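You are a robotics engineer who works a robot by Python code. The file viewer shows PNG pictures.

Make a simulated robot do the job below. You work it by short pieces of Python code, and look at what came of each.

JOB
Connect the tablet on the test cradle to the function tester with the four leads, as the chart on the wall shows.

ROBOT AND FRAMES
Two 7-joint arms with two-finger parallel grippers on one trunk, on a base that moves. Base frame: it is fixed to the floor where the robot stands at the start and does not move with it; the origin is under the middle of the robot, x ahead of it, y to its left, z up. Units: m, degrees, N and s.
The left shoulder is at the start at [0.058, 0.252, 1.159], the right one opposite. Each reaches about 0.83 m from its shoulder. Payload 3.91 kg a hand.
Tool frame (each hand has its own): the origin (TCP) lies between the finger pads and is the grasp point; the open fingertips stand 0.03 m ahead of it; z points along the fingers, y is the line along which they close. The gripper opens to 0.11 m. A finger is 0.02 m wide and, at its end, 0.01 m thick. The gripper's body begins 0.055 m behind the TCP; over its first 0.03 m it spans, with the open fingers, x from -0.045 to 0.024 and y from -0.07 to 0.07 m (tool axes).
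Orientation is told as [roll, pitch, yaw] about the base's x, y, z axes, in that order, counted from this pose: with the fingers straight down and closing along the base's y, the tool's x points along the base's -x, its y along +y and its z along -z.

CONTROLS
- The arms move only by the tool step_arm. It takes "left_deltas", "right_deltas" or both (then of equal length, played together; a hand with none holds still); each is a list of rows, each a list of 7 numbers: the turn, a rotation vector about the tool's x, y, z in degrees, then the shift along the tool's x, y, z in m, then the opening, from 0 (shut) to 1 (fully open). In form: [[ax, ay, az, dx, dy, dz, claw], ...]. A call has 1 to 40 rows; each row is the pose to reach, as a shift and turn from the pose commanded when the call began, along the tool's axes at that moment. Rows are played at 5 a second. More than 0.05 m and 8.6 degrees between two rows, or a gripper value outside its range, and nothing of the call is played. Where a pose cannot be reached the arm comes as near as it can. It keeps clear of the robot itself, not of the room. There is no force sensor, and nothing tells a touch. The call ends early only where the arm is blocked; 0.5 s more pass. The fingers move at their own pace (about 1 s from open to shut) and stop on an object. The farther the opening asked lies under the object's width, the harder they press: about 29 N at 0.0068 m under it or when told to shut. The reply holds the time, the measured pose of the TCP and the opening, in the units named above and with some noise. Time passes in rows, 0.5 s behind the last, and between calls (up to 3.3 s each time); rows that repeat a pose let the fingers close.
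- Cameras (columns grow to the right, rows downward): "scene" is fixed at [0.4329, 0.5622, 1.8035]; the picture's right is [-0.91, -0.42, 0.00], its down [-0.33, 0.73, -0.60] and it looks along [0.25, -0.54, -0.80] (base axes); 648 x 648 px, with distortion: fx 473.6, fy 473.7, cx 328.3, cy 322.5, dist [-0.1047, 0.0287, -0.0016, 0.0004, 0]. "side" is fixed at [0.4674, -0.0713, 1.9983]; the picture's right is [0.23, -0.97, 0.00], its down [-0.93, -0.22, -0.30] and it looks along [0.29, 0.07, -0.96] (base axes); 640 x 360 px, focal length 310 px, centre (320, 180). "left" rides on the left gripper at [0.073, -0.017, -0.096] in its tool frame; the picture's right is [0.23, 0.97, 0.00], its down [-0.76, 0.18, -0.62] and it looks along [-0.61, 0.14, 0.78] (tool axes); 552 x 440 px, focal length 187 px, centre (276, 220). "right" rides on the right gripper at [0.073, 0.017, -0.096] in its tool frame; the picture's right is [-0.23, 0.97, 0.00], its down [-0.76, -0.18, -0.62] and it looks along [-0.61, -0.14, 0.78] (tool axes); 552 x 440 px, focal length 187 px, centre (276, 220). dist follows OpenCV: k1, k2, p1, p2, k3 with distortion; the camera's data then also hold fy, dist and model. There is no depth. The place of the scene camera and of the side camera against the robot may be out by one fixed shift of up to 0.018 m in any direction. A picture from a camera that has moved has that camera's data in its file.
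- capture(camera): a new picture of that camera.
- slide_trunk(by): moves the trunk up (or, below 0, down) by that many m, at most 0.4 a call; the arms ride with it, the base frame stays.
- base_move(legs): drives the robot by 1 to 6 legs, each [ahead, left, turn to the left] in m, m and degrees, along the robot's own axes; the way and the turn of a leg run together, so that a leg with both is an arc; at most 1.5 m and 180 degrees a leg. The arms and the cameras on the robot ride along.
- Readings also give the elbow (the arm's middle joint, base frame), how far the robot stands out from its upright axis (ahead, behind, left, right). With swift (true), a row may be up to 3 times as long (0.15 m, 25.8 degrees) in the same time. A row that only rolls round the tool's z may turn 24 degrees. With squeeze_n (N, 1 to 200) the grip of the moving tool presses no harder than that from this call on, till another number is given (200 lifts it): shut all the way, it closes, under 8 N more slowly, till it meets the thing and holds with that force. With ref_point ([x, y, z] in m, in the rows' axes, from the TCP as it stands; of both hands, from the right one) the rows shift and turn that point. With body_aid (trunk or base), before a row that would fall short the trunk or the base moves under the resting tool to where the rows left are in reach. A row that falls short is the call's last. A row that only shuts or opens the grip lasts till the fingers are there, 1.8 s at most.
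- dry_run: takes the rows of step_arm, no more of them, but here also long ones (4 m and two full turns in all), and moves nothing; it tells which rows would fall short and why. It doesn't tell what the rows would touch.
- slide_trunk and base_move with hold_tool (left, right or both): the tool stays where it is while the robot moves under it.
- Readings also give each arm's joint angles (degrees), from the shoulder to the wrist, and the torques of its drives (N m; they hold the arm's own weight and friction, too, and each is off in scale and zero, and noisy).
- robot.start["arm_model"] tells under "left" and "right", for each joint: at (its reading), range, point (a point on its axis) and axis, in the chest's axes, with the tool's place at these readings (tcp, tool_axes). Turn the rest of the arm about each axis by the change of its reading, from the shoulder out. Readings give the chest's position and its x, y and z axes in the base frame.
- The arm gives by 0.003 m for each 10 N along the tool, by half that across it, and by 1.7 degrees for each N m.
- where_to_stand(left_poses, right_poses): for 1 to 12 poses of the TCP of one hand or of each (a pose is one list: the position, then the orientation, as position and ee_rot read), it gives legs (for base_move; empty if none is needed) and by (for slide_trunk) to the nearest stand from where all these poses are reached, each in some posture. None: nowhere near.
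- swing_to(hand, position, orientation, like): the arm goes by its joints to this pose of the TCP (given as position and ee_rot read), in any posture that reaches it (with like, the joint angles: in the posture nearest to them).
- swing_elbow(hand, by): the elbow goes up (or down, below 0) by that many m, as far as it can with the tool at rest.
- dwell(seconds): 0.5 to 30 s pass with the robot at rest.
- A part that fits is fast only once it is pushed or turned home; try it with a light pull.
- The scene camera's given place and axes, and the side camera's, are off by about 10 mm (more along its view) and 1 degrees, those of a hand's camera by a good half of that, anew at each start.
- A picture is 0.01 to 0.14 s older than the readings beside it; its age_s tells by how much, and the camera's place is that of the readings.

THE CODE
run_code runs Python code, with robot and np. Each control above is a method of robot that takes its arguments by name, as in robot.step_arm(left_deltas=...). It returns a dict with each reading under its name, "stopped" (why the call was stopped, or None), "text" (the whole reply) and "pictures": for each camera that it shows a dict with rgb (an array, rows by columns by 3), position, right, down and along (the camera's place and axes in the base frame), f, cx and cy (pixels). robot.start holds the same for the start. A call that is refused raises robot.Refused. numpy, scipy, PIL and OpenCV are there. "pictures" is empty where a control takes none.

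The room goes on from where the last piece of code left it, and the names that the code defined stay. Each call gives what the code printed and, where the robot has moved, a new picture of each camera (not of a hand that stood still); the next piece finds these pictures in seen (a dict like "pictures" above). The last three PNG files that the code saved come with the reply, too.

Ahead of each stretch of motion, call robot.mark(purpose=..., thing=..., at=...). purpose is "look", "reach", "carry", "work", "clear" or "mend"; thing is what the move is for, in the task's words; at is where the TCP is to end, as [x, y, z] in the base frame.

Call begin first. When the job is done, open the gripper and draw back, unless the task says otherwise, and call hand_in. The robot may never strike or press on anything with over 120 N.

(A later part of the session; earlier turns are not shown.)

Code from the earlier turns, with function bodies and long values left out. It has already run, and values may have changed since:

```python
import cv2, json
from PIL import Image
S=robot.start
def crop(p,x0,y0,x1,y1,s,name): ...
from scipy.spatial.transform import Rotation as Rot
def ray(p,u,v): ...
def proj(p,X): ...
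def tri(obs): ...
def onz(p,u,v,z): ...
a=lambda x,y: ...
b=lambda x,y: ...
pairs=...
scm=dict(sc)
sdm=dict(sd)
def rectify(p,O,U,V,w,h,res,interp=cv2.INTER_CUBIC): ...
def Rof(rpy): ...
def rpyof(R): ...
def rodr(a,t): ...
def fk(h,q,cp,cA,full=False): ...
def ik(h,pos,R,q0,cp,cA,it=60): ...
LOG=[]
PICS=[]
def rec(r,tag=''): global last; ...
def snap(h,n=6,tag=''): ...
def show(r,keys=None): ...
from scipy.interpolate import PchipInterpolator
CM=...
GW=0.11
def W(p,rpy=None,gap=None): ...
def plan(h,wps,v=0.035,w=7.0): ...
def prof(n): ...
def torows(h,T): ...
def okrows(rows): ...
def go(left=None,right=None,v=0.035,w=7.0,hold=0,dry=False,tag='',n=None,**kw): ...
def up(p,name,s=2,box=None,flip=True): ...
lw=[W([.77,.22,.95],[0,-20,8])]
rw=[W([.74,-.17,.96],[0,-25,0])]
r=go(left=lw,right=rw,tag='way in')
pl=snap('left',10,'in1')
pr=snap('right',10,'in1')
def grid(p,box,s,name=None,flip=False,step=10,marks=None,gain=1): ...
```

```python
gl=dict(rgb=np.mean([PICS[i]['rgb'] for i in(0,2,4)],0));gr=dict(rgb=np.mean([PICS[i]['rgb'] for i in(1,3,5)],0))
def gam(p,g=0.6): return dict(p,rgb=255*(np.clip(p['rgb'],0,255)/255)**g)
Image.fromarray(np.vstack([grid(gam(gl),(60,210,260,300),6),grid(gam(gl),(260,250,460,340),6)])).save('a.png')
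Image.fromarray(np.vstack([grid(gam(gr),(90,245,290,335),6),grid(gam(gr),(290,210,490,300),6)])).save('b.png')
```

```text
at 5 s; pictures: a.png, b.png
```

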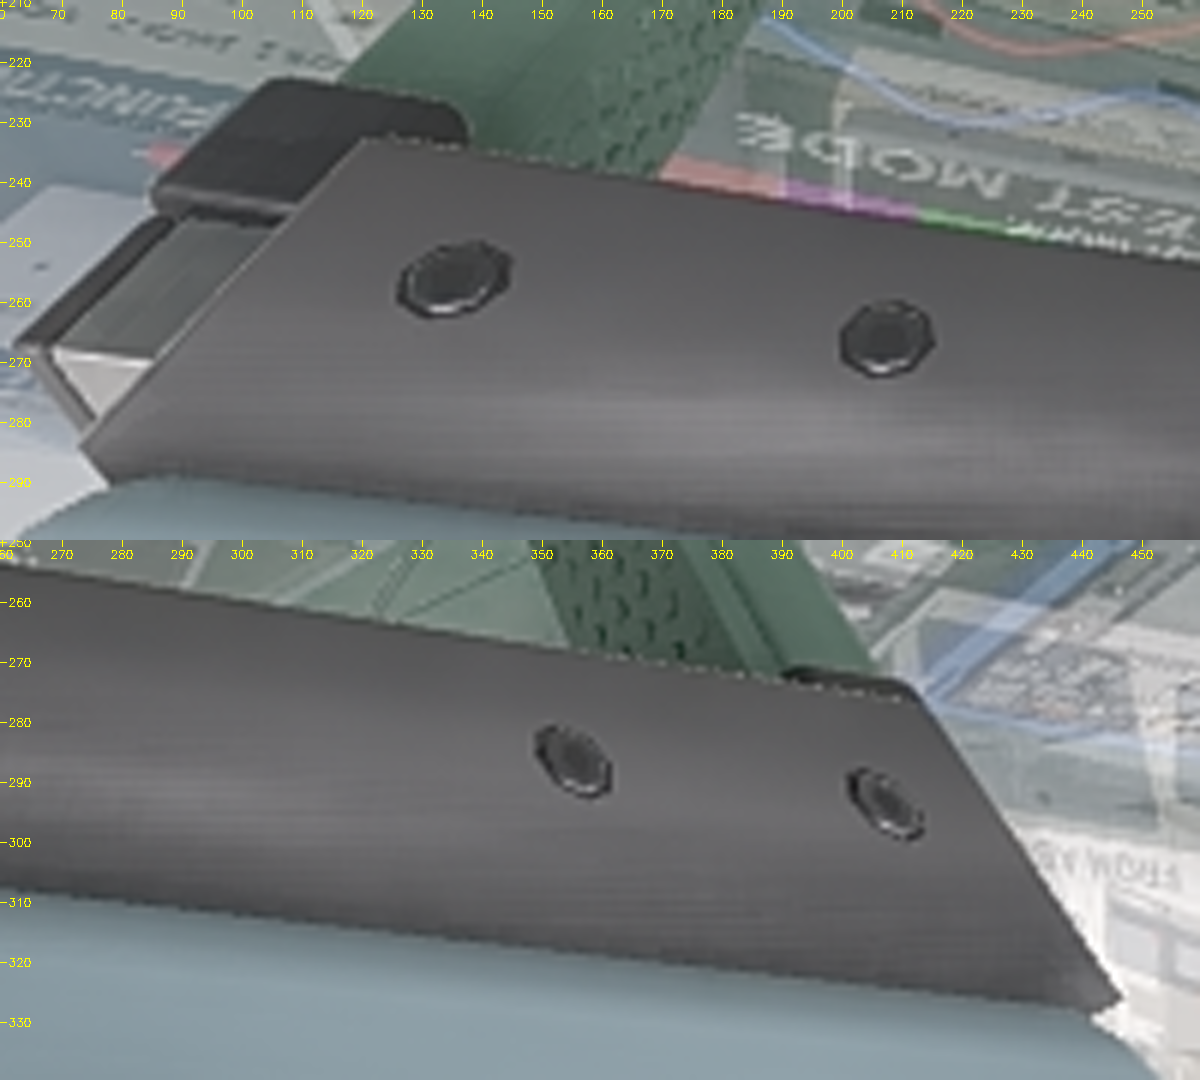

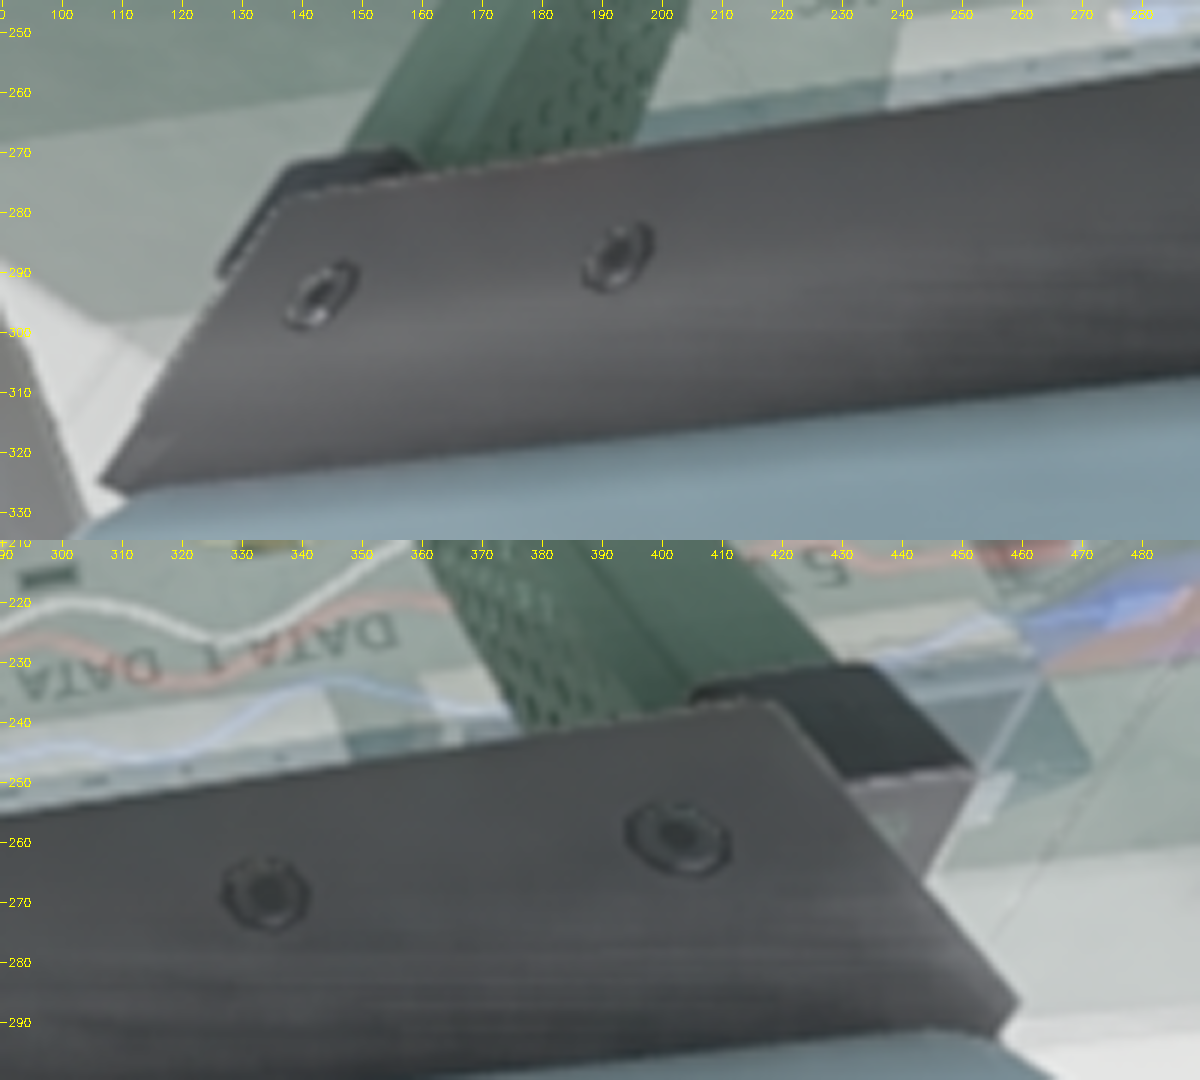

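```python
def camR(p):
    A=np.array([p['right'],p['down'],p['along']]).T;u,_,vt=np.linalg.svd(A);return u@vt
# nominal mounts
MN={}
for h,s in(('left',-1),('right',1)):
    Rs=[Rof(LOG[p['log']][h+'_ee_rot']).T@camR(p) for p in PICS if p['h']==h]
    ts=[Rof(LOG[p['log']][h+'_ee_rot']).T@(p['position']-np.array(LOG[p['log']][h+'_position'])) for p in PICS if p['h']==h]
    print(h,Rot.from_matrix(Rs).mean().as_matrix().T,np.mean(ts,0))
    al=np.array([-.073,-s*.017,.096]);MN[h]=(Rot.from_matrix(Rs).mean().as_matrix(),-al)
for p,h in((scm,'scene'),(sdm,'side')):
    p['h']=h;p['tag']='fixed0';PICS.append(p);p['id']=len(PICS)-1;p['log']=0
PAR={};PRI={}
def par(n,v,s=None):
    PAR[n]=float(v)
    if s: PRI[n]=(float(v),s)
for h in('left','right'):
    for i in range(3): par(f'm{h}t{i}',0,.004);par(f'm{h}r{i}',0,np.radians(.6))
for h in('scene','side'):
    for i in range(3): par(f'm{h}t{i}',0,.015);par(f'm{h}r{i}',0,np.radians(1.))
def toolprior(p):
    h=p['h'];Rm,tm=MN[h];R=camR(p)@Rm.T;t1=p['position']-R@tm
    t2=np.array(LOG[p['log']][h+'_position']);return (t1+t2)/2,R
def addpic(p,st=.0007,sr=.06):
    if p['h'] in MN:
        p['t0'],p['R0']=toolprior(p)
        for i in range(3): par(f"p{p['id']}t{i}",0,st);par(f"p{p['id']}r{i}",0,np.radians(sr))
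for p in PICS:addpic(p)
def rv(v):
    t=np.sqrt(v[0]**2+v[1]**2+v[2]**2);return np.eye(3) if t<1e-12 else rodr(np.array(v)/t,t)
def g3(Q,n): return np.array([Q[n+'0'],Q[n+'1'],Q[n+'2']])
def mount(h,Q=PAR):
    Rm,tm=MN[h];return rv(g3(Q,f'm{h}r'))@Rm,tm+g3(Q,f'm{h}t')
def toolpose(p,Q=PAR): return p['t0']+g3(Q,f"p{p['id']}t"),rv(g3(Q,f"p{p['id']}r"))@p['R0']
def campose(p,Q=PAR):
    h=p['h']
    if h in MN:
        t,R=toolpose(p,Q);Rm,tm=mount(h,Q);return R@Rm,t+R@tm
    return rv(g3(Q,f'm{h}r'))@camR(p),p['position']+g3(Q,f'm{h}t')
def cal(p):
    R,t=campose(p);q=dict(p,position=t,right=R[:,0],down=R[:,1],along=R[:,2])
    if p['h']!='scene': q['cx']=p['cx']-.5;q['cy']=p['cy']-.5
    return q
def norm(p,uv):
    uv=np.atleast_2d(np.array(uv,float))
    if p['h']=='scene':
        K=np.array([[p['f'],0,p['cx']],[0,p['fy'],p['cy']],[0,0,1.]]);return cv2.undistortPoints(uv[:,None],K,np.array(p['dist'],float))[:,0]
    return (uv-[p['cx']-.5,p['cy']-.5])/p['f']
for n,v,s in[('zt',.865,.02),('Px',.852,.03),('Py',.02,.03),('Pa',-.026,.03),('PW',.34,.02),('PH',.12,.01),('Ph',.046,.01),('Pb',.092,.02),
             ('Cx',.864,.03),('Cy',.34,.03),('Ca',-.026,.03),('CW',.27,.02),('CH',.033,.01),('Bs',.002,.003),('Bh',.04,.01),('SH',.048,.01),('BL',.005,.01),('BR',.265,.02)]:par(n,v,s)
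def frame(k,Q=PAR):
    if k=='T':return np.array([0,0,Q['zt']]),np.array([1.,0,0]),np.array([0,1.,0]),np.array([0,0,1.])
    d='P' if k=='P' else 'C';a=Q[d+'a'];N=np.array([np.cos(a),np.sin(a),0]);U=np.array([np.sin(a),-np.cos(a),0]);Z=np.array([0,0,1.])
    O=np.array([Q[d+'x'],Q[d+'y'],Q['zt']])
    if k=='B':O=O+N*Q['Bs']
    if k=='S':return O+Z*Q['SH'],U,N,Z
    return O,U,Z,N
FEAT={}
def val(Q,a): return (-Q[a[1:]] if a[0]=='-' else Q[a]) if isinstance(a,str) else a
def X3(n,Q=PAR):
    f=FEAT[n]
    if f[0]=='G':return np.array([val(Q,a) for a in f[1:]])
    O,U,V,N=frame(f[0],Q);return O+U*val(Q,f[1])+V*val(Q,f[2])+(N*val(Q,f[3]) if len(f)>3 else 0)
TS=['5V','12V','D1','D2','VID','MIC','LINE'];BS=['POWER','DATA','VIDEO','SOUND']
for i,n in enumerate(TS):par('s'+n,.032+i*.0467,.01);FEAT[n]=('P','s'+n,'Ph')
for i,n in enumerate(BS):par('s'+n,.055+i*.055,.01);FEAT[n]=('B','s'+n,'Bh')
FEAT.update(PbL=('P',0,0),PbR=('P','PW',0),PtL=('P',0,'PH'),PtR=('P','PW','PH'),PmL=('P',0,'Pb'),PmR=('P','PW','Pb'),CbL=('C',0,0),CbR=('C','CW',0),CtL=('C',0,'CH'),CtR=('C','CW','CH'))
for n,v,s in[('fw',.01,.001),('fz',.03,.001),('gsx',.024,.003),('gsz',-.062,.01),('gs1',.045,.02),('gs2',.025,.02),('gcy',.05,.02),('gcx',.024,.002),('gcz',-.055,.003),('gcz2',-.07,.01),('gcx2',.024,.002)]:par(n,v,s)
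FEAT.update(f1=('G','fw',-.055,'fz'),f2=('G','-fw',-.055,'fz'),f3=('G','fw',.055,'fz'),f4=('G','-fw',.055,'fz'),
 s1=('G','gsx','-gs1','gsz'),s2=('G','gsx','-gs2','gsz'),s3=('G','gsx','gs2','gsz'),s4=('G','gsx','gs1','gsz'),
 c1=('G','gcx','-gcy','gcz'),c2=('G','gcx2','-gcy','gcz2'),c3=('G','gcx','gcy','gcz'),c4=('G','gcx2','gcy','gcz2'))
OBS=[];LOBS=[]
def ob(i,n,uv,s=.6,src='man'):
    Wt=np.eye(2)/s if np.isscalar(s) else s
    OBS.append(dict(i=i,n=n,x=norm(PICS[i],uv)[0],W=Wt,uv=uv,src=src))
for i,l in((0,[(135.25,256.1),(207.25,266.1),(355.25,286.6),(407.25,293.6),(119.6,232.9),(72.9,283.75),(412.9,276.25),(446.6,325.9),(199.2,165.2),(202.,188.6),(340.6,196.6),(333.6,212.6)]),
           (1,[(143.1,293.9),(192.6,287.4),(333.9,268.6),(402.6,259.6),(136.75,277.4),(106.25,325.1),(418.4,236.6),(459.6,286.6),(207.2,197.2),(216.6,213.6),(347.2,167.6),(347.2,190.2)])):
    for n,uv in zip('s1 s2 s3 s4 c1 c2 c3 c4 f1 f2 f3 f4'.split(),l):ob(i,n,uv,{'s':.4,'c':.6,'f':1.0}[n[0]])
fl=lambda b,s:(lambda X,Y:(b[2]-(X+.5)/s-.5,b[3]-(Y+.5)/s-.5))
gd=lambda b,s:(lambda X,Y:(b[0]+(X+.5)/s-.5,b[1]+(Y+.5)/s-.5))
f=fl((60,100,500,300),3)
for n,xy in dict(POWER=(607,192),DATA=(729,224),VIDEO=(869,261),CbL=(516,253),CbR=(1138,441),CtL=(511,179),CtR=(1193,364)).items():ob(4,n,f(*xy))
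f=fl((40,100,520,300),3)
for n,xy in {'5V':(320,307),'D1':(556,269),'D2':(665,251),'VID':(770,234),'MIC':(870,217),'PbL':(287,409),'PbR':(1018,280),'PtL':(144,154),'CbR':(165,428)}.items():ob(5,n,f(*xy))
PL={'rL':(.834,.342),'rR':(.8,-.254),'bL':(.685,.407),'bR':(.665,-.197),'wL':(.581,.362),'wR':(.588,-.238),'yL':(.536,.2),'yR':(.517,-.39)}
for n,(x,y) in PL.items():par(n+'x',x,.05);par(n+'y',y,.05);FEAT[n]=('T',n+'x',n+'y',.005)
f=gd((0,40),3)
for n,xy in {'LINE':(75,467),'MIC':(149,481),'VID':(220,494),'D2':(290,507),'D1':(356,520),'PbR':(92,428),'CbR':(607,534),'CbL':(892,589),'rR':(171,403),'rL':(914,571),'bR':(175,227),'bL':(1051,448),'wL':(1060,305),'yL':(850,164)}.items():ob(2,n,f(*xy),.8)
f=gd((140,90),3)
for n,xy in {'LINE':(324,503),'MIC':(366,498),'VID':(408,492),'D2':(452,486),'D1':(497,481),'12V':(543,475),'5V':(590,469),'PbR':(301,474),'PbL':(612,433),'CbL':(938,390),'rR':(357,443),'rL':(970,365),'bR':(379,329),'bL':(1135,201),'wR':(306,261),'wL':(1143,71),'yR':(91,223),'yL':(908,57)}.items():ob(3,n,f(*xy),.8)
ob(5,'rR',fl((40,100,520,300),3)(914,349),.8)
for k,n in {'tester top FL':'PtL','tester top FR':'PtR','tester bot FL':'PbL','tester bot FR':'PbR','redR':'rR','redL':'rL','blueL':'bL','blueR':'bR','whiteL':'wL','whiteR':'wR','yelL':'yL','yelR':'yR'}.items():
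    ob(6,n,pairs[k][0],.9);ob(7,n,pairs[k][1],.9)
ob(6,'CbL',a(353,1082),.8)
def resid(Q,pics=None,parts=False):
    out=[];C={};XF={}
    def cp(i):
        if i not in C:C[i]=campose(PICS[i],Q)
        return C[i]
    def xf(n):
        if n not in XF:XF[n]=X3(n,Q)
        return XF[n]
    def tocam(i,n):
        if FEAT[n][0]=='G':R,t=mount(PICS[i]['h'],Q)
        else:R,t=cp(i)
        return (xf(n)-t)@R
    for o in(OBS if pics is None else pics[0]):
        c=tocam(o['i'],o['n']);out.append(o['W']@((c[:2]/c[2]-o['x'])*PICS[o['i']]['f']))
    for o in(LOBS if pics is None else pics[1]):
        l=np.cross(tocam(o['i'],o['a']),tocam(o['i'],o['b']));l/=np.hypot(l[0],l[1])
        out.append((o['x']@l[:2]+l[2])*PICS[o['i']]['f']/o['s'])
    return out if parts else np.concatenate(out)
def deps(i,ns):
    d=set();h=PICS[i]['h'];d|={f'm{h}{k}{j}' for k in'tr' for j in range(3)}
    for n in ns:
        f=FEAT[n];d|={a.lstrip('-') for a in f[1:] if isinstance(a,str)}
        if f[0]!='G':
            d|={'zt'}|set({'T':[],'P':['Px','Py','Pa'],'C':['Cx','Cy','Ca'],'B':['Cx','Cy','Ca','Bs'],'S':['Cx','Cy','Ca','SH']}[f[0]])
            if h in MN:d|={f'p{i}{k}{j}' for k in'tr' for j in range(3)}
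    return d
def BA(it=4,only=None,verbose=True):
    global COV,NAMES
    names=[n for n in PAR if only is None or only(n)];ix={n:k for k,n in enumerate(names)}
    items=[('p',o,deps(o['i'],[o['n']])) for o in OBS]+[('l',o,deps(o['i'],[o['a'],o['b']])) for o in LOBS]
    items=[x for x in items if any(n in ix for n in x[2])]
    sz=[2 if k=='p' else len(o['x']) for k,o,d in items];off=np.r_[0,np.cumsum(sz)]
    use={n:[] for n in names}
    for j,(k,o,d) in enumerate(items):
        for n in d:
            if n in ix:use[n].append(j)
    sub=lambda js:([items[j][1] for j in js if items[j][0]=='p'],[items[j][1] for j in js if items[j][0]=='l'])
    for _ in range(it):
        r=resid(PAR,sub(range(len(items))));J=np.zeros((len(r),len(names)))
        for n in names:
            if not use[n]:continue
            rows=np.concatenate([np.arange(off[j],off[j+1]) for j in use[n]])
            PAR[n]+=1e-6;J[rows,ix[n]]=(resid(PAR,sub(use[n]))-r[rows])/1e-6;PAR[n]-=1e-6
        w=1/np.sqrt(1+(r/2.)**2) if _==0 else 1/(1+(r/2.5)**2)
        H=J.T@(J*w[:,None]);g=J.T@(w*r)
        for n in names:
            m,s=PRI.get(n,(PAR[n],1.));H[ix[n],ix[n]]+=1/s**2;g[ix[n]]+=(PAR[n]-m)/s**2
        d=np.linalg.solve(H,-g)
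        for n in names:PAR[n]+=d[ix[n]]
    COV=np.linalg.inv(H);NAMES=ix
    r=resid(PAR,sub(range(len(items))))
    if verbose:print('BA n',len(r),'rms',np.sqrt(np.mean(r**2)).round(2),'med',np.median(abs(r)).round(2))
def sg(n):return np.sqrt(COV[NAMES[n],NAMES[n]])
def rep(ns):print(' '.join(f'{n}={PAR[n]*1e3:.1f}±{sg(n)*1e3:.1f}' for n in ns))
def report():
    for h in('left','right','scene','side'):rep([f'm{h}{k}{i}' for k in'tr' for i in range(3)])
    rep(['zt','Px','Py','Pa','PW','PH','Ph','Pb']+['s'+n for n in TS]);rep(['Cx','Cy','Ca','CW','CH','Bs','Bh','SH']+['s'+n for n in BS]);rep(['fw','fz','gsx','gsz','gs1','gs2','gcy','gcx','gcz','gcz2'])
BA(8);report()
for o,r in zip(OBS,resid(PAR,parts=True)):
    if abs(r).max()>1.8:print(o['i'],o['n'],r)
for n in list(PL)+TS+BS:print(n,X3(n))
```

```text
left [[ 0.2265  0.974   0.0007]
 [-0.7624  0.1777 -0.6222]
 [-0.6062  0.1405  0.7828]] [ 0.0714 -0.0173 -0.0958]
right [[-0.2279  0.9737  0.0002]
 [-0.7625 -0.1783 -0.622 ]
 [-0.6056 -0.142   0.783 ]] [ 0.0726  0.017  -0.096 ]
BA n 196 rms 0.55 med 0.24
mleftt0=1.0±0.5 mleftt1=2.2±0.3 mleftt2=-1.6±1.1 mleftr0=-2.1±1.3 mleftr1=-8.6±3.2 mleftr2=0.4±1.7
mrightt0=3.2±0.5 mrightt1=0.8±0.4 mrightt2=-2.5±1.1 mrightr0=7.0±1.4 mrightr1=-12.9±2.8 mrightr2=-0.3±1.7
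mscenet0=14.4±7.2 mscenet1=10.8±5.2 mscenet2=-9.6±6.4 mscener0=-4.9±5.8 mscener1=4.5±7.3 mscener2=-9.2±2.9
msidet0=-1.1±10.7 msidet1=3.0±10.0 msidet2=5.4±4.7 msider0=4.4±8.1 msider1=0.3±9.4 msider2=-5.3±3.8
zt=859.8±1.3 Px=856.1±1.5 Py=14.8±1.0 Pa=-35.4±3.8 PW=347.0±1.6 PH=117.1±0.8 Ph=47.7±0.6 Pb=92.0±20.0 s5V=31.2±0.8 s12V=79.6±2.5 sD1=126.6±1.0 sD2=173.6±1.2 sVID=221.0±1.3 sMIC=267.9±1.4 sLINE=314.4±1.9
Cx=869.7±1.6 Cy=336.4±1.3 Ca=-30.9±4.7 CW=269.1±1.4 CH=38.3±0.8 Bs=1.9±2.9 Bh=44.3±1.8 SH=48.0±10.0 sPOWER=49.5±1.8 sDATA=105.7±1.3 sVIDEO=161.9±1.3 sSOUND=220.0±10.0
fw=9.2±0.3 fz=30.1±0.9 gsx=24.5±0.8 gsz=-62.9±1.1 gs1=44.2±0.7 gs2=24.3±0.4 gcy=53.4±0.8 gcx=23.6±0.8 gcz=-54.3±1.2 gcz2=-72.4±1.1
0 f3 [ 1.8066 -0.9461]
rL [0.8366 0.3487 0.8648]
rR [ 0.8032 -0.2537  0.8648]
bL [0.6868 0.4134 0.8648]
bR [ 0.667  -0.1928  0.8648]
wL [0.5846 0.368  0.8648]
wR [ 0.5883 -0.234   0.8648]
yL [0.5394 0.2091 0.8648]
yR [ 0.5169 -0.3896  0.8648]
5V [ 0.855  -0.0164  0.9075]
12V [ 0.8533 -0.0648  0.9075]
D1 [ 0.8516 -0.1117  0.9075]
D2 [ 0.8499 -0.1587  0.9075]
VID [ 0.8483 -0.2061  0.9075]
MIC [ 0.8466 -0.2529  0.9075]
LINE [ 0.845  -0.2994  0.9075]
POWER [0.8701 0.2869 0.9041]
DATA [0.8683 0.2307 0.9041]
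VIDEO [0.8666 0.1745 0.9041]
SOUND [0.8648 0.1164 0.9041]
at 5 s; pictures: none, as the robot has not moved
```

```python
TH=10
lw=[W([.805,.305,.95],[0,-14,58],.045),W([.8366,.344,.922],[0,-TH,88],.026)]
rw=[W([.762,-.225,.95],[0,-15,-62],.07),W([.783,-.249,.925],[0,-TH,-92],.058)]
go(left=lw,right=rw,dry=True)
robot.mark(purpose='reach',thing='red lead plugs',at=[.8366,.344,.892])
r=go(left=lw,right=rw,tag='pre red',w=8)
pl=snap('left',10,'pre red');pr=snap('right',10,'pre red');addpic(pl);addpic(pr)
Image.fromarray(np.vstack([grid(pl,(176,130,376,250),6,gain=1.3),grid(pr,(206,130,406,250),6,gain=1.3)])).save('a.png')
```

```text
dry 15 every row is in reach
rows 13 stopped None t 7.9
["left joints allow a turn about the tool's z of: [100.0, -240.0]", "right joints allow a turn about the tool's z of: [220.0, -130.0]"]
left cmd [0.8366 0.344  0.922 ] [  0. -10.  88.] err mm [-0.8 -0.5 -1. ] rot [0.3, -10.0, 88.3] gap 0.0256 q [107.1, 34.6, -85.3, 60.4, -104.6, 91.7, -66.1]
right cmd [ 0.783 -0.249  0.925] [  0. -10. -92.] err mm [-0.6  0.7  0.8] rot [-0.5, -9.9, -91.9] gap 0.0577 q [104.3, 33.8, -81.8, 79.5, -105.2, 98.4, -43.6]
at 8 s; pictures: scene, right, left, side, a.png
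```

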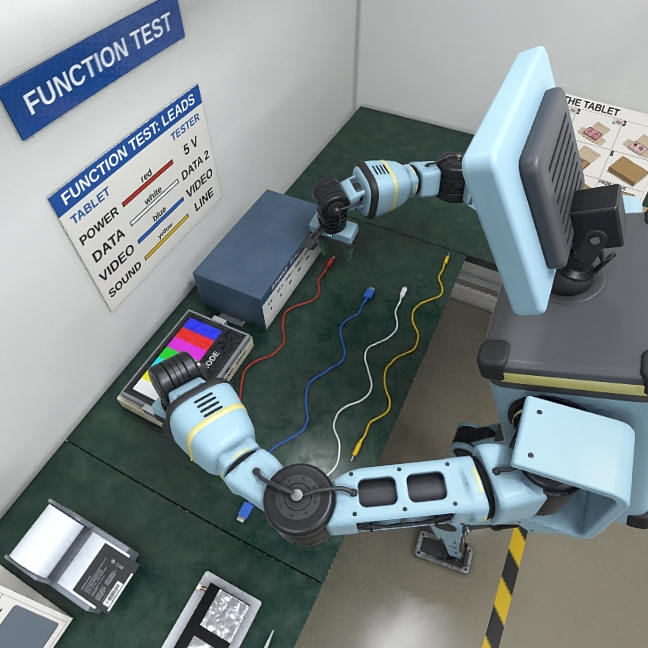

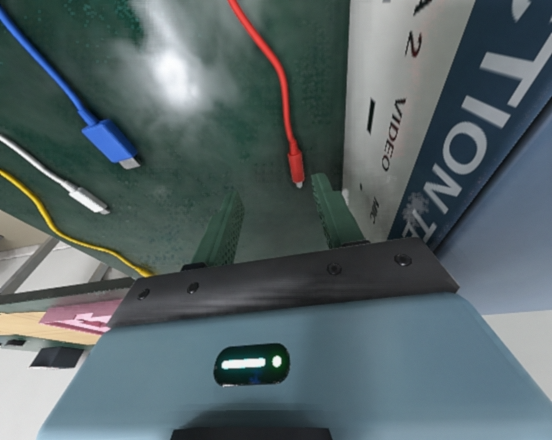

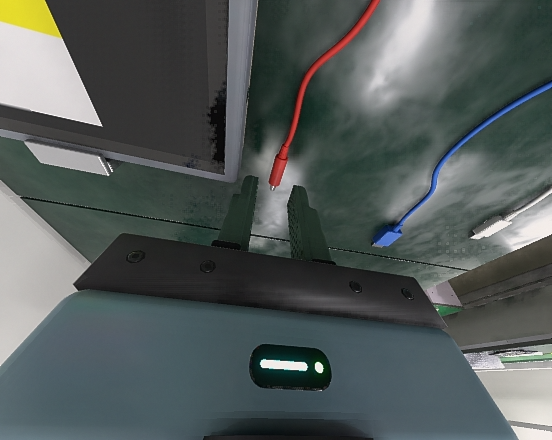

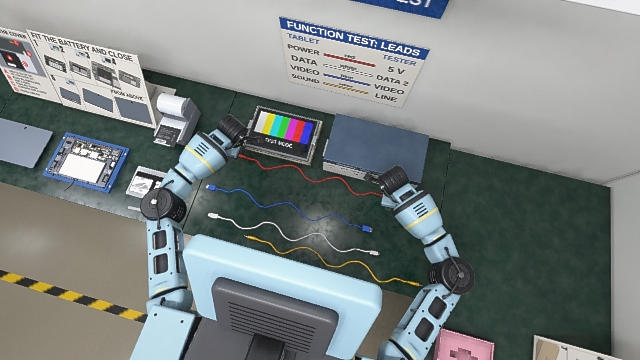

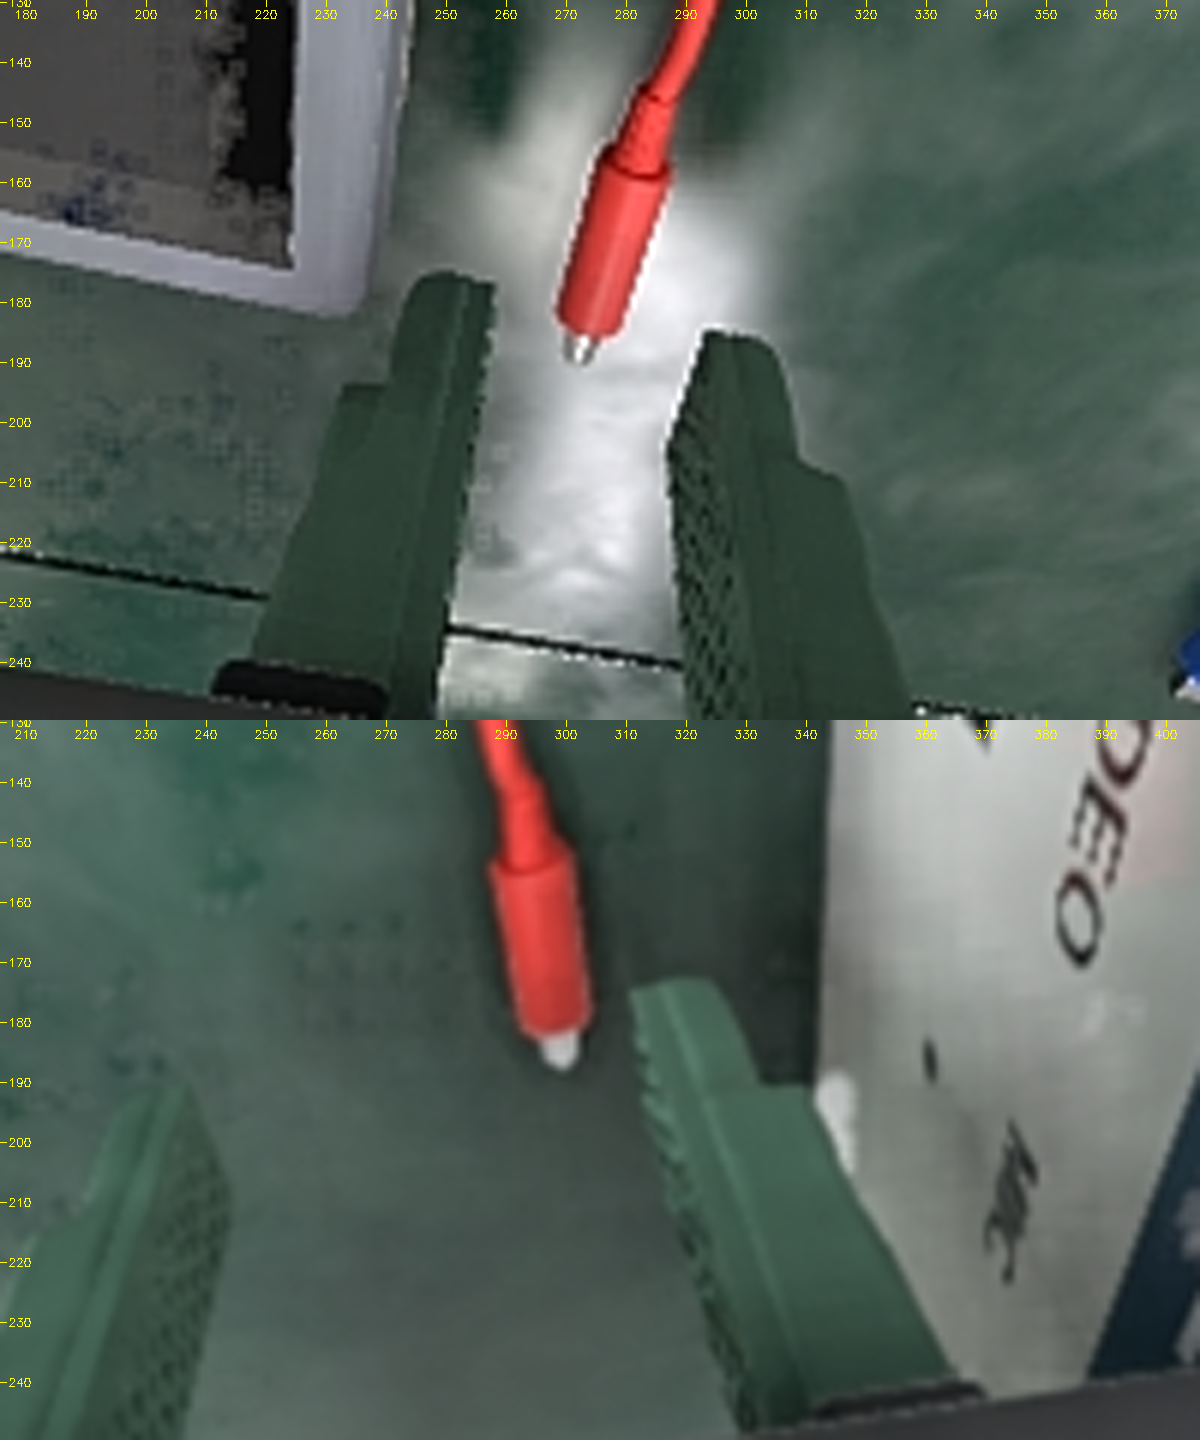

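```python
from scipy import ndimage as ndi
BODY={'left':[(0,350),(55,268),(80,232),(100,217),(140,220),(142,231),(395,268),(418,270),(452,326),(552,440),(0,440)],
      'right':[(0,440),(100,325),(122,285),(135,266),(160,265),(160,269),(402,233),(404,228),(440,225),(458,248),(450,268),(465,288),(552,380),(552,440)]}
def camtool(h):
    R,t=mount(h);return dict(position=t,right=R[:,0],down=R[:,1],along=R[:,2],f=186.8,cx=275.5,cy=219.5)
def gmask(p,grow=2):
    if p['h'] not in MN:return np.ones(p['rgb'].shape[:2],bool)
    h=p['h'];m=np.zeros((440,552),np.uint8);cv2.fillPoly(m,[np.array(BODY[h],np.int32)],1);g=LOG[p['log']][h+'_finger_gap']/2;ct=camtool(h)
    for s in(-1,1):
        for prof_ in([(.0305,.0098,.009),(.008,.012,.012)],[(.008,.012,.017),(-.055,.016,.02)],[(-.05,.018,.021),(-.075,.018,.021)]):
            pts=[(x*w,s*(g+y),z) for z,w,t in prof_ for x in(-1,1) for y in(0,t)]
            cv2.fillConvexPoly(m,cv2.convexHull(np.round(proj(ct,pts)).astype(np.int32)),1)
    if 'extra' in p:
        for poly in p['extra']:cv2.fillPoly(m,[np.array(poly,np.int32)],1)
    m=cv2.dilate(m,np.ones((2*grow+1,2*grow+1),np.uint8));m[:2]=1;m[:,:2]=1;m[:,-2:]=1
    return m==0
def samp(im,q,order=1):
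    q=np.asarray(q);c=[q[...,1],q[...,0]]
    if im.ndim==2:return ndi.map_coordinates(im.astype(np.float32),c,order=order,mode='constant')
    return np.stack([ndi.map_coordinates(im[...,k],c,order=order,mode='constant') for k in range(3)],-1)
def gray(p):return p['rgb']@np.array([.3,.59,.11],np.float32)
def infront(c,X):return (np.atleast_2d(X)-c['position'])@c['along']>0.02
def edge(i,a,b,side,pol,t0=.03,t1=.97,rad=2.5,thr=8,s=None,n=24):
    # side: 3D direction; pol=+1 if brighter on that side, 0 dark line
    p=PICS[i];c=cal(p);A,B=X3(a),X3(b);m=gmask(p);g=ndi.gaussian_filter(gray(p),.6)
    X=A+np.linspace(t0,t1,200)[:,None]*(B-A);X=X[infront(c,X)]
    if len(X)<2:return 0
    q=proj(c,X);ok=samp(m,q,0)>0;X,q=X[ok],q[ok]
    if len(X)<4:return 0
    d=q[-1]-q[0];Ln=np.linalg.norm(d);d/=Ln;nr=np.array([-d[1],d[0]])
    if (proj(c,X[:1]+1e-3*np.array(side))-q[:1])[0]@nr<0:nr=-nr
    k=np.unique(np.linspace(0,len(q)-1,int(np.clip(Ln/4,2,n))).astype(int));out=[]
    ts=np.arange(-rad-1,rad+1.01,.1)
    for qq in q[k]:
        Z=qq+ts[:,None,None]*nr+np.array([-1.5,-.5,.5,1.5])[None,:,None]*d
        if samp(m,Z,0).min()==0:continue
        pr=samp(g,Z).mean(1)
        gr_=pol*(pr[16:]-pr[:-16])/1.6 if pol else (pr[20:]+pr[:-20])/2-pr[10:-10]
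        tt=ts[8:-8] if pol else ts[10:-10];j=gr_.argmax()
        if gr_[j]<thr or j<2 or j>len(tt)-3:continue
        lo=j
        while lo>0 and gr_[lo-1]>.6*gr_[j]:lo-=1
        hi=j
        while hi<len(tt)-1 and gr_[hi+1]>.6*gr_[j]:hi+=1
        w=gr_[lo:hi+1]-.6*gr_[j];out.append(qq+nr*(tt[lo:hi+1]@w/w.sum()))
    LOBS[:]=[o for o in LOBS if not(o['i']==i and o['a']==a and o['b']==b)]
    if len(out)>=2:LOBS.append(dict(i=i,a=a,b=b,x=norm(p,out),s=s or .2*np.sqrt(max(len(out)/2,2)),uv=np.array(out)))
    return len(out)
def patch(p,c,X,U,V,hu,hv,res,im=None):
    us=np.arange(-round(hu/res),round(hu/res)+1)*res;vs=np.arange(-round(hv/res),round(hv/res)+1)*res
    G=X+us[None,:,None]*U+vs[:,None,None]*V;q=proj(c,G.reshape(-1,3)).reshape(G.shape[:2]+(2,))
    return samp(gray(p) if im is None else im,q),q,us,vs
SW={'5V':(.003,.003),'12V':(.003,.003),'D1':(.0065,.0028),'D2':(.0065,.0028),'VID':(.0075,.0028),'MIC':(.002,.002),'LINE':(.002,.002),'POWER':(.003,.003),'DATA':(.0045,.0016),'VIDEO':(.0075,.0028),'SOUND':(.002,.002)}
def sock(i,n,s=.2,verbose=False):
    p=PICS[i];c=cal(p);X=X3(n);O,U,V,N=frame(FEAT[n][0]);m=gmask(p,1)
    if not infront(c,X)[0]:return
    dv=(X-c['position']);dist=np.linalg.norm(dv);cs=dv@N/dist
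    if cs<.2:return
    px=1/np.linalg.norm(proj(c,X+1e-3*U)-proj(c,X))*1e-3,1/np.linalg.norm(proj(c,X+1e-3*V)-proj(c,X))*1e-3
    hu,hv=SW[n][0]+2*px[0]+.001,SW[n][1]+2*px[1]+.0005
    if FEAT[n][0]=='B':hv=min(hv,.005)
    for it in range(3):
        I,q,us,vs=patch(p,c,X,U,V,hu,hv,.00015)
        if samp(m,q,0).min()==0:return
        bg=np.median(np.r_[I[:,:3].ravel(),I[:,-3:].ravel()]);mn=I.min()
        if mn>.72*bg:return
        w=np.clip((bg-I)/(bg-mn)-.25,0,.6);lab,nl=ndi.label(w>0);w=w*(lab==lab.ravel()[I.argmin()])
        X=X+U*(w.sum(0)@us/w.sum())+V*(w.sum(1)@vs/w.sum())
    if verbose:
        b=(bg-I)/(bg-mn)>.5;b&=w>0;print(i,n,'size mm',(b.sum(1).max()*.15).round(1),(b.sum(0).max()*.15).round(1),'px mm',np.round(np.array(px)*1e3,2),'off',((X-X3(n))*1e3).round(1))
    OBS[:]=[o for o in OBS if not(o['i']==i and o['n']==n)];ob(i,n,proj(c,X)[0],s,'sock');return True
Zv=np.array([0,0,1.])
def dev_edges(i,rad=2.5,tester=True,cradle=True):
    o={};c=cal(PICS[i])
    O,U,V,N=frame('P')
    if tester and (c['position']-O)@N<-.01:
        o['Pb']=edge(i,'PbL','PbR',Zv,1,rad=rad);o['Pm']=edge(i,'PmL','PmR',Zv,-1,rad=rad)
        o['PL']=edge(i,'PbL','PmL',U,1,.15,.9,rad=rad);o['PR']=edge(i,'PbR','PmR',U,-1,.15,.9,rad=rad)
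    O,U,V,N=frame('C')
    if cradle and (c['position']-O)@N<-.04:
        o['Cb']=edge(i,'CbL','CbR',Zv,1,rad=rad)
    return o
for n,v in[('sl1',.465),('sl2',.45),('sr1',-.43),('sr2',-.445)]:par(n,v,.05)
FEAT.update(SL1=('T',.52,'sl1'),SL2=('T',1.0,'sl2'),SR1=('T',.52,'sr1'),SR2=('T',1.0,'sr2'))
for nm,(i,u1,u2) in{'sl':(2,(423,107),(360,204)),'sr':(3,(146,152),(217,265))}.items():
    c=cal(PICS[i]);A,B=onz(c,*u1,PAR['zt']),onz(c,*u2,PAR['zt']);print(A,B)
    for k,x in((1,.52),(2,1.)):PAR[f'{nm}{k}']=A[1]+(B[1]-A[1])*(x-A[0])/(B[0]-A[0])
def seams(i,rad=2.5):return edge(i,'SL1','SL2',[0,1,0],0,0,1,rad,4),edge(i,'SR1','SR2',[0,1,0],0,0,1,rad,3)
def overlay(i,name=None,s=2.5,box=(0,0,552,330),extra=[]):
    p=PICS[i];c=cal(p);mk=[]
    for o in LOBS:
        if o['i']==i:mk+=[(q,(255,0,255)) for q in o['uv']]
    for o in OBS:
        if o['i']==i:mk.append((np.array(o['uv']),(0,255,255)))
    for a_,b_ in[('PbL','PbR'),('PmL','PmR'),('PtL','PtR'),('PbL','PtL'),('PbR','PtR'),('CbL','CbR'),('CtL','CtR'),('SL1','SL2'),('SR1','SR2')]:
        X=X3(a_)+np.linspace(0,1,40)[:,None]*(X3(b_)-X3(a_));X=X[infront(c,X)]
        if len(X)>1:mk.append((np.clip(proj(c,X),-3000,3000),(255,160,0)))
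    for ct in cv2.findContours((~gmask(p)).astype(np.uint8),cv2.RETR_LIST,cv2.CHAIN_APPROX_SIMPLE)[0]:mk.append((ct[:,0].astype(float),(0,255,0)))
    return grid(p,box,s,name,marks=mk+extra,step=20)
BODY['left'][0]=(0,350)
PICS[9]['extra']=[]
for i in(2,3,4,5,8,9):print(i,dev_edges(i,3,tester=i in(2,3,5,9),cradle=i in(2,4)),seams(i,3),[n for n in TS+BS if (i in(4,5) or (i==2 and n in TS)) and sock(i,n,.25,True)])
BA();report()
overlay(5,'a.png');overlay(9,'b.png');overlay(8,'c.png')
```

```text
[0.5006 0.4659 0.8598] [0.723  0.4615 0.8598]
[ 0.4807 -0.4331  0.8598] [ 0.9158 -0.4509  0.8598]
2 VID size mm 15.8 6.1 px mm [1.96 2.24] off [-0.  -0.5 -0.8]
2 MIC size mm 5.0 3.8 px mm [1.89 2.05] off [-0.  -0.6 -0.4]
2 LINE size mm 4.5 3.9 px mm [1.83 1.87] off [-0.  -1.2 -1.1]
2 {'Pb': 17, 'Pm': 12, 'PL': 0, 'PR': 4, 'Cb': 22} (20, 1) ['VID', 'MIC', 'LINE']
3 {'Pb': 24, 'Pm': 0, 'PL': 0, 'PR': 1} (19, 15) []
4 POWER size mm 5.8 5.7 px mm [1.43 1.47] off [0.  0.2 0.1]
4 DATA size mm 9.6 3.2 px mm [1.25 1.41] off [0.  0.1 0. ]
4 VIDEO size mm 15.2 5.2 px mm [1.08 1.32] off [ 0.   0.1 -0.1]
4 {'Cb': 22} (21, 0) ['POWER', 'DATA', 'VIDEO']
5 D1 size mm 12.8 5.0 px mm [1.25 1.43] off [0.  0.4 0.2]
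5 D2 size mm 12.8 5.0 px mm [1.31 1.47] off [0.  0.  0.3]
5 VID size mm 14.6 4.8 px mm [1.37 1.49] off [0.  0.2 0.4]
5 MIC size mm 3.9 3.8 px mm [1.42 1.51] off [-0.  -0.1  0.5]
5 {'Pb': 21, 'Pm': 0, 'PL': 10, 'PR': 0} (0, 22) ['D1', 'D2', 'VID', 'MIC']
8 {} (17, 0) []
9 {'Pb': 0, 'Pm': 0, 'PL': 0, 'PR': 0} (0, 0) []
BA n 442 rms 0.43 med 0.16
mleftt0=0.9±0.5 mleftt1=2.3±0.3 mleftt2=-1.8±1.0 mleftr0=-1.6±1.2 mleftr1=-8.9±2.3 mleftr2=0.3±1.6
mrightt0=3.0±0.5 mrightt1=0.7±0.3 mrightt2=-2.7±1.0 mrightr0=6.7±1.1 mrightr1=-12.5±2.1 mrightr2=-0.6±1.5
mscenet0=15.2±7.1 mscenet1=13.0±5.0 mscenet2=-12.3±6.2 mscener0=-7.6±5.6 mscener1=4.8±7.2 mscener2=-9.1±2.8
msidet0=-1.3±10.7 msidet1=4.5±9.9 msidet2=6.0±4.6 msider0=3.1±8.0 msider1=-0.0±9.4 msider2=-4.7±3.8
zt=859.7±1.2 Px=856.0±1.3 Py=15.7±0.8 Pa=-31.5±2.7 PW=348.3±1.2 PH=116.9±0.7 Ph=47.4±0.3 Pb=91.1±0.5 s5V=32.1±0.7 s12V=80.3±2.5 sD1=127.3±0.6 sD2=174.8±0.8 sVID=222.3±0.9 sMIC=269.8±1.0 sLINE=316.4±1.1
Cx=869.0±1.3 Cy=336.0±1.1 Ca=-30.3±3.2 CW=268.7±1.2 CH=38.9±0.6 Bs=1.9±2.9 Bh=44.9±1.7 SH=48.0±10.0 sPOWER=49.3±1.7 sDATA=105.5±1.1 sVIDEO=161.5±1.0 sSOUND=220.0±10.0
fw=9.1±0.3 fz=29.9±0.9 gsx=24.6±0.8 gsz=-63.2±1.1 gs1=44.1±0.7 gs2=24.2±0.4 gcy=53.2±0.8 gcx=23.6±0.8 gcz=-54.6±1.1 gcz2=-72.6±1.0
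at 8 s; pictures: a.png, b.png, c.png
```

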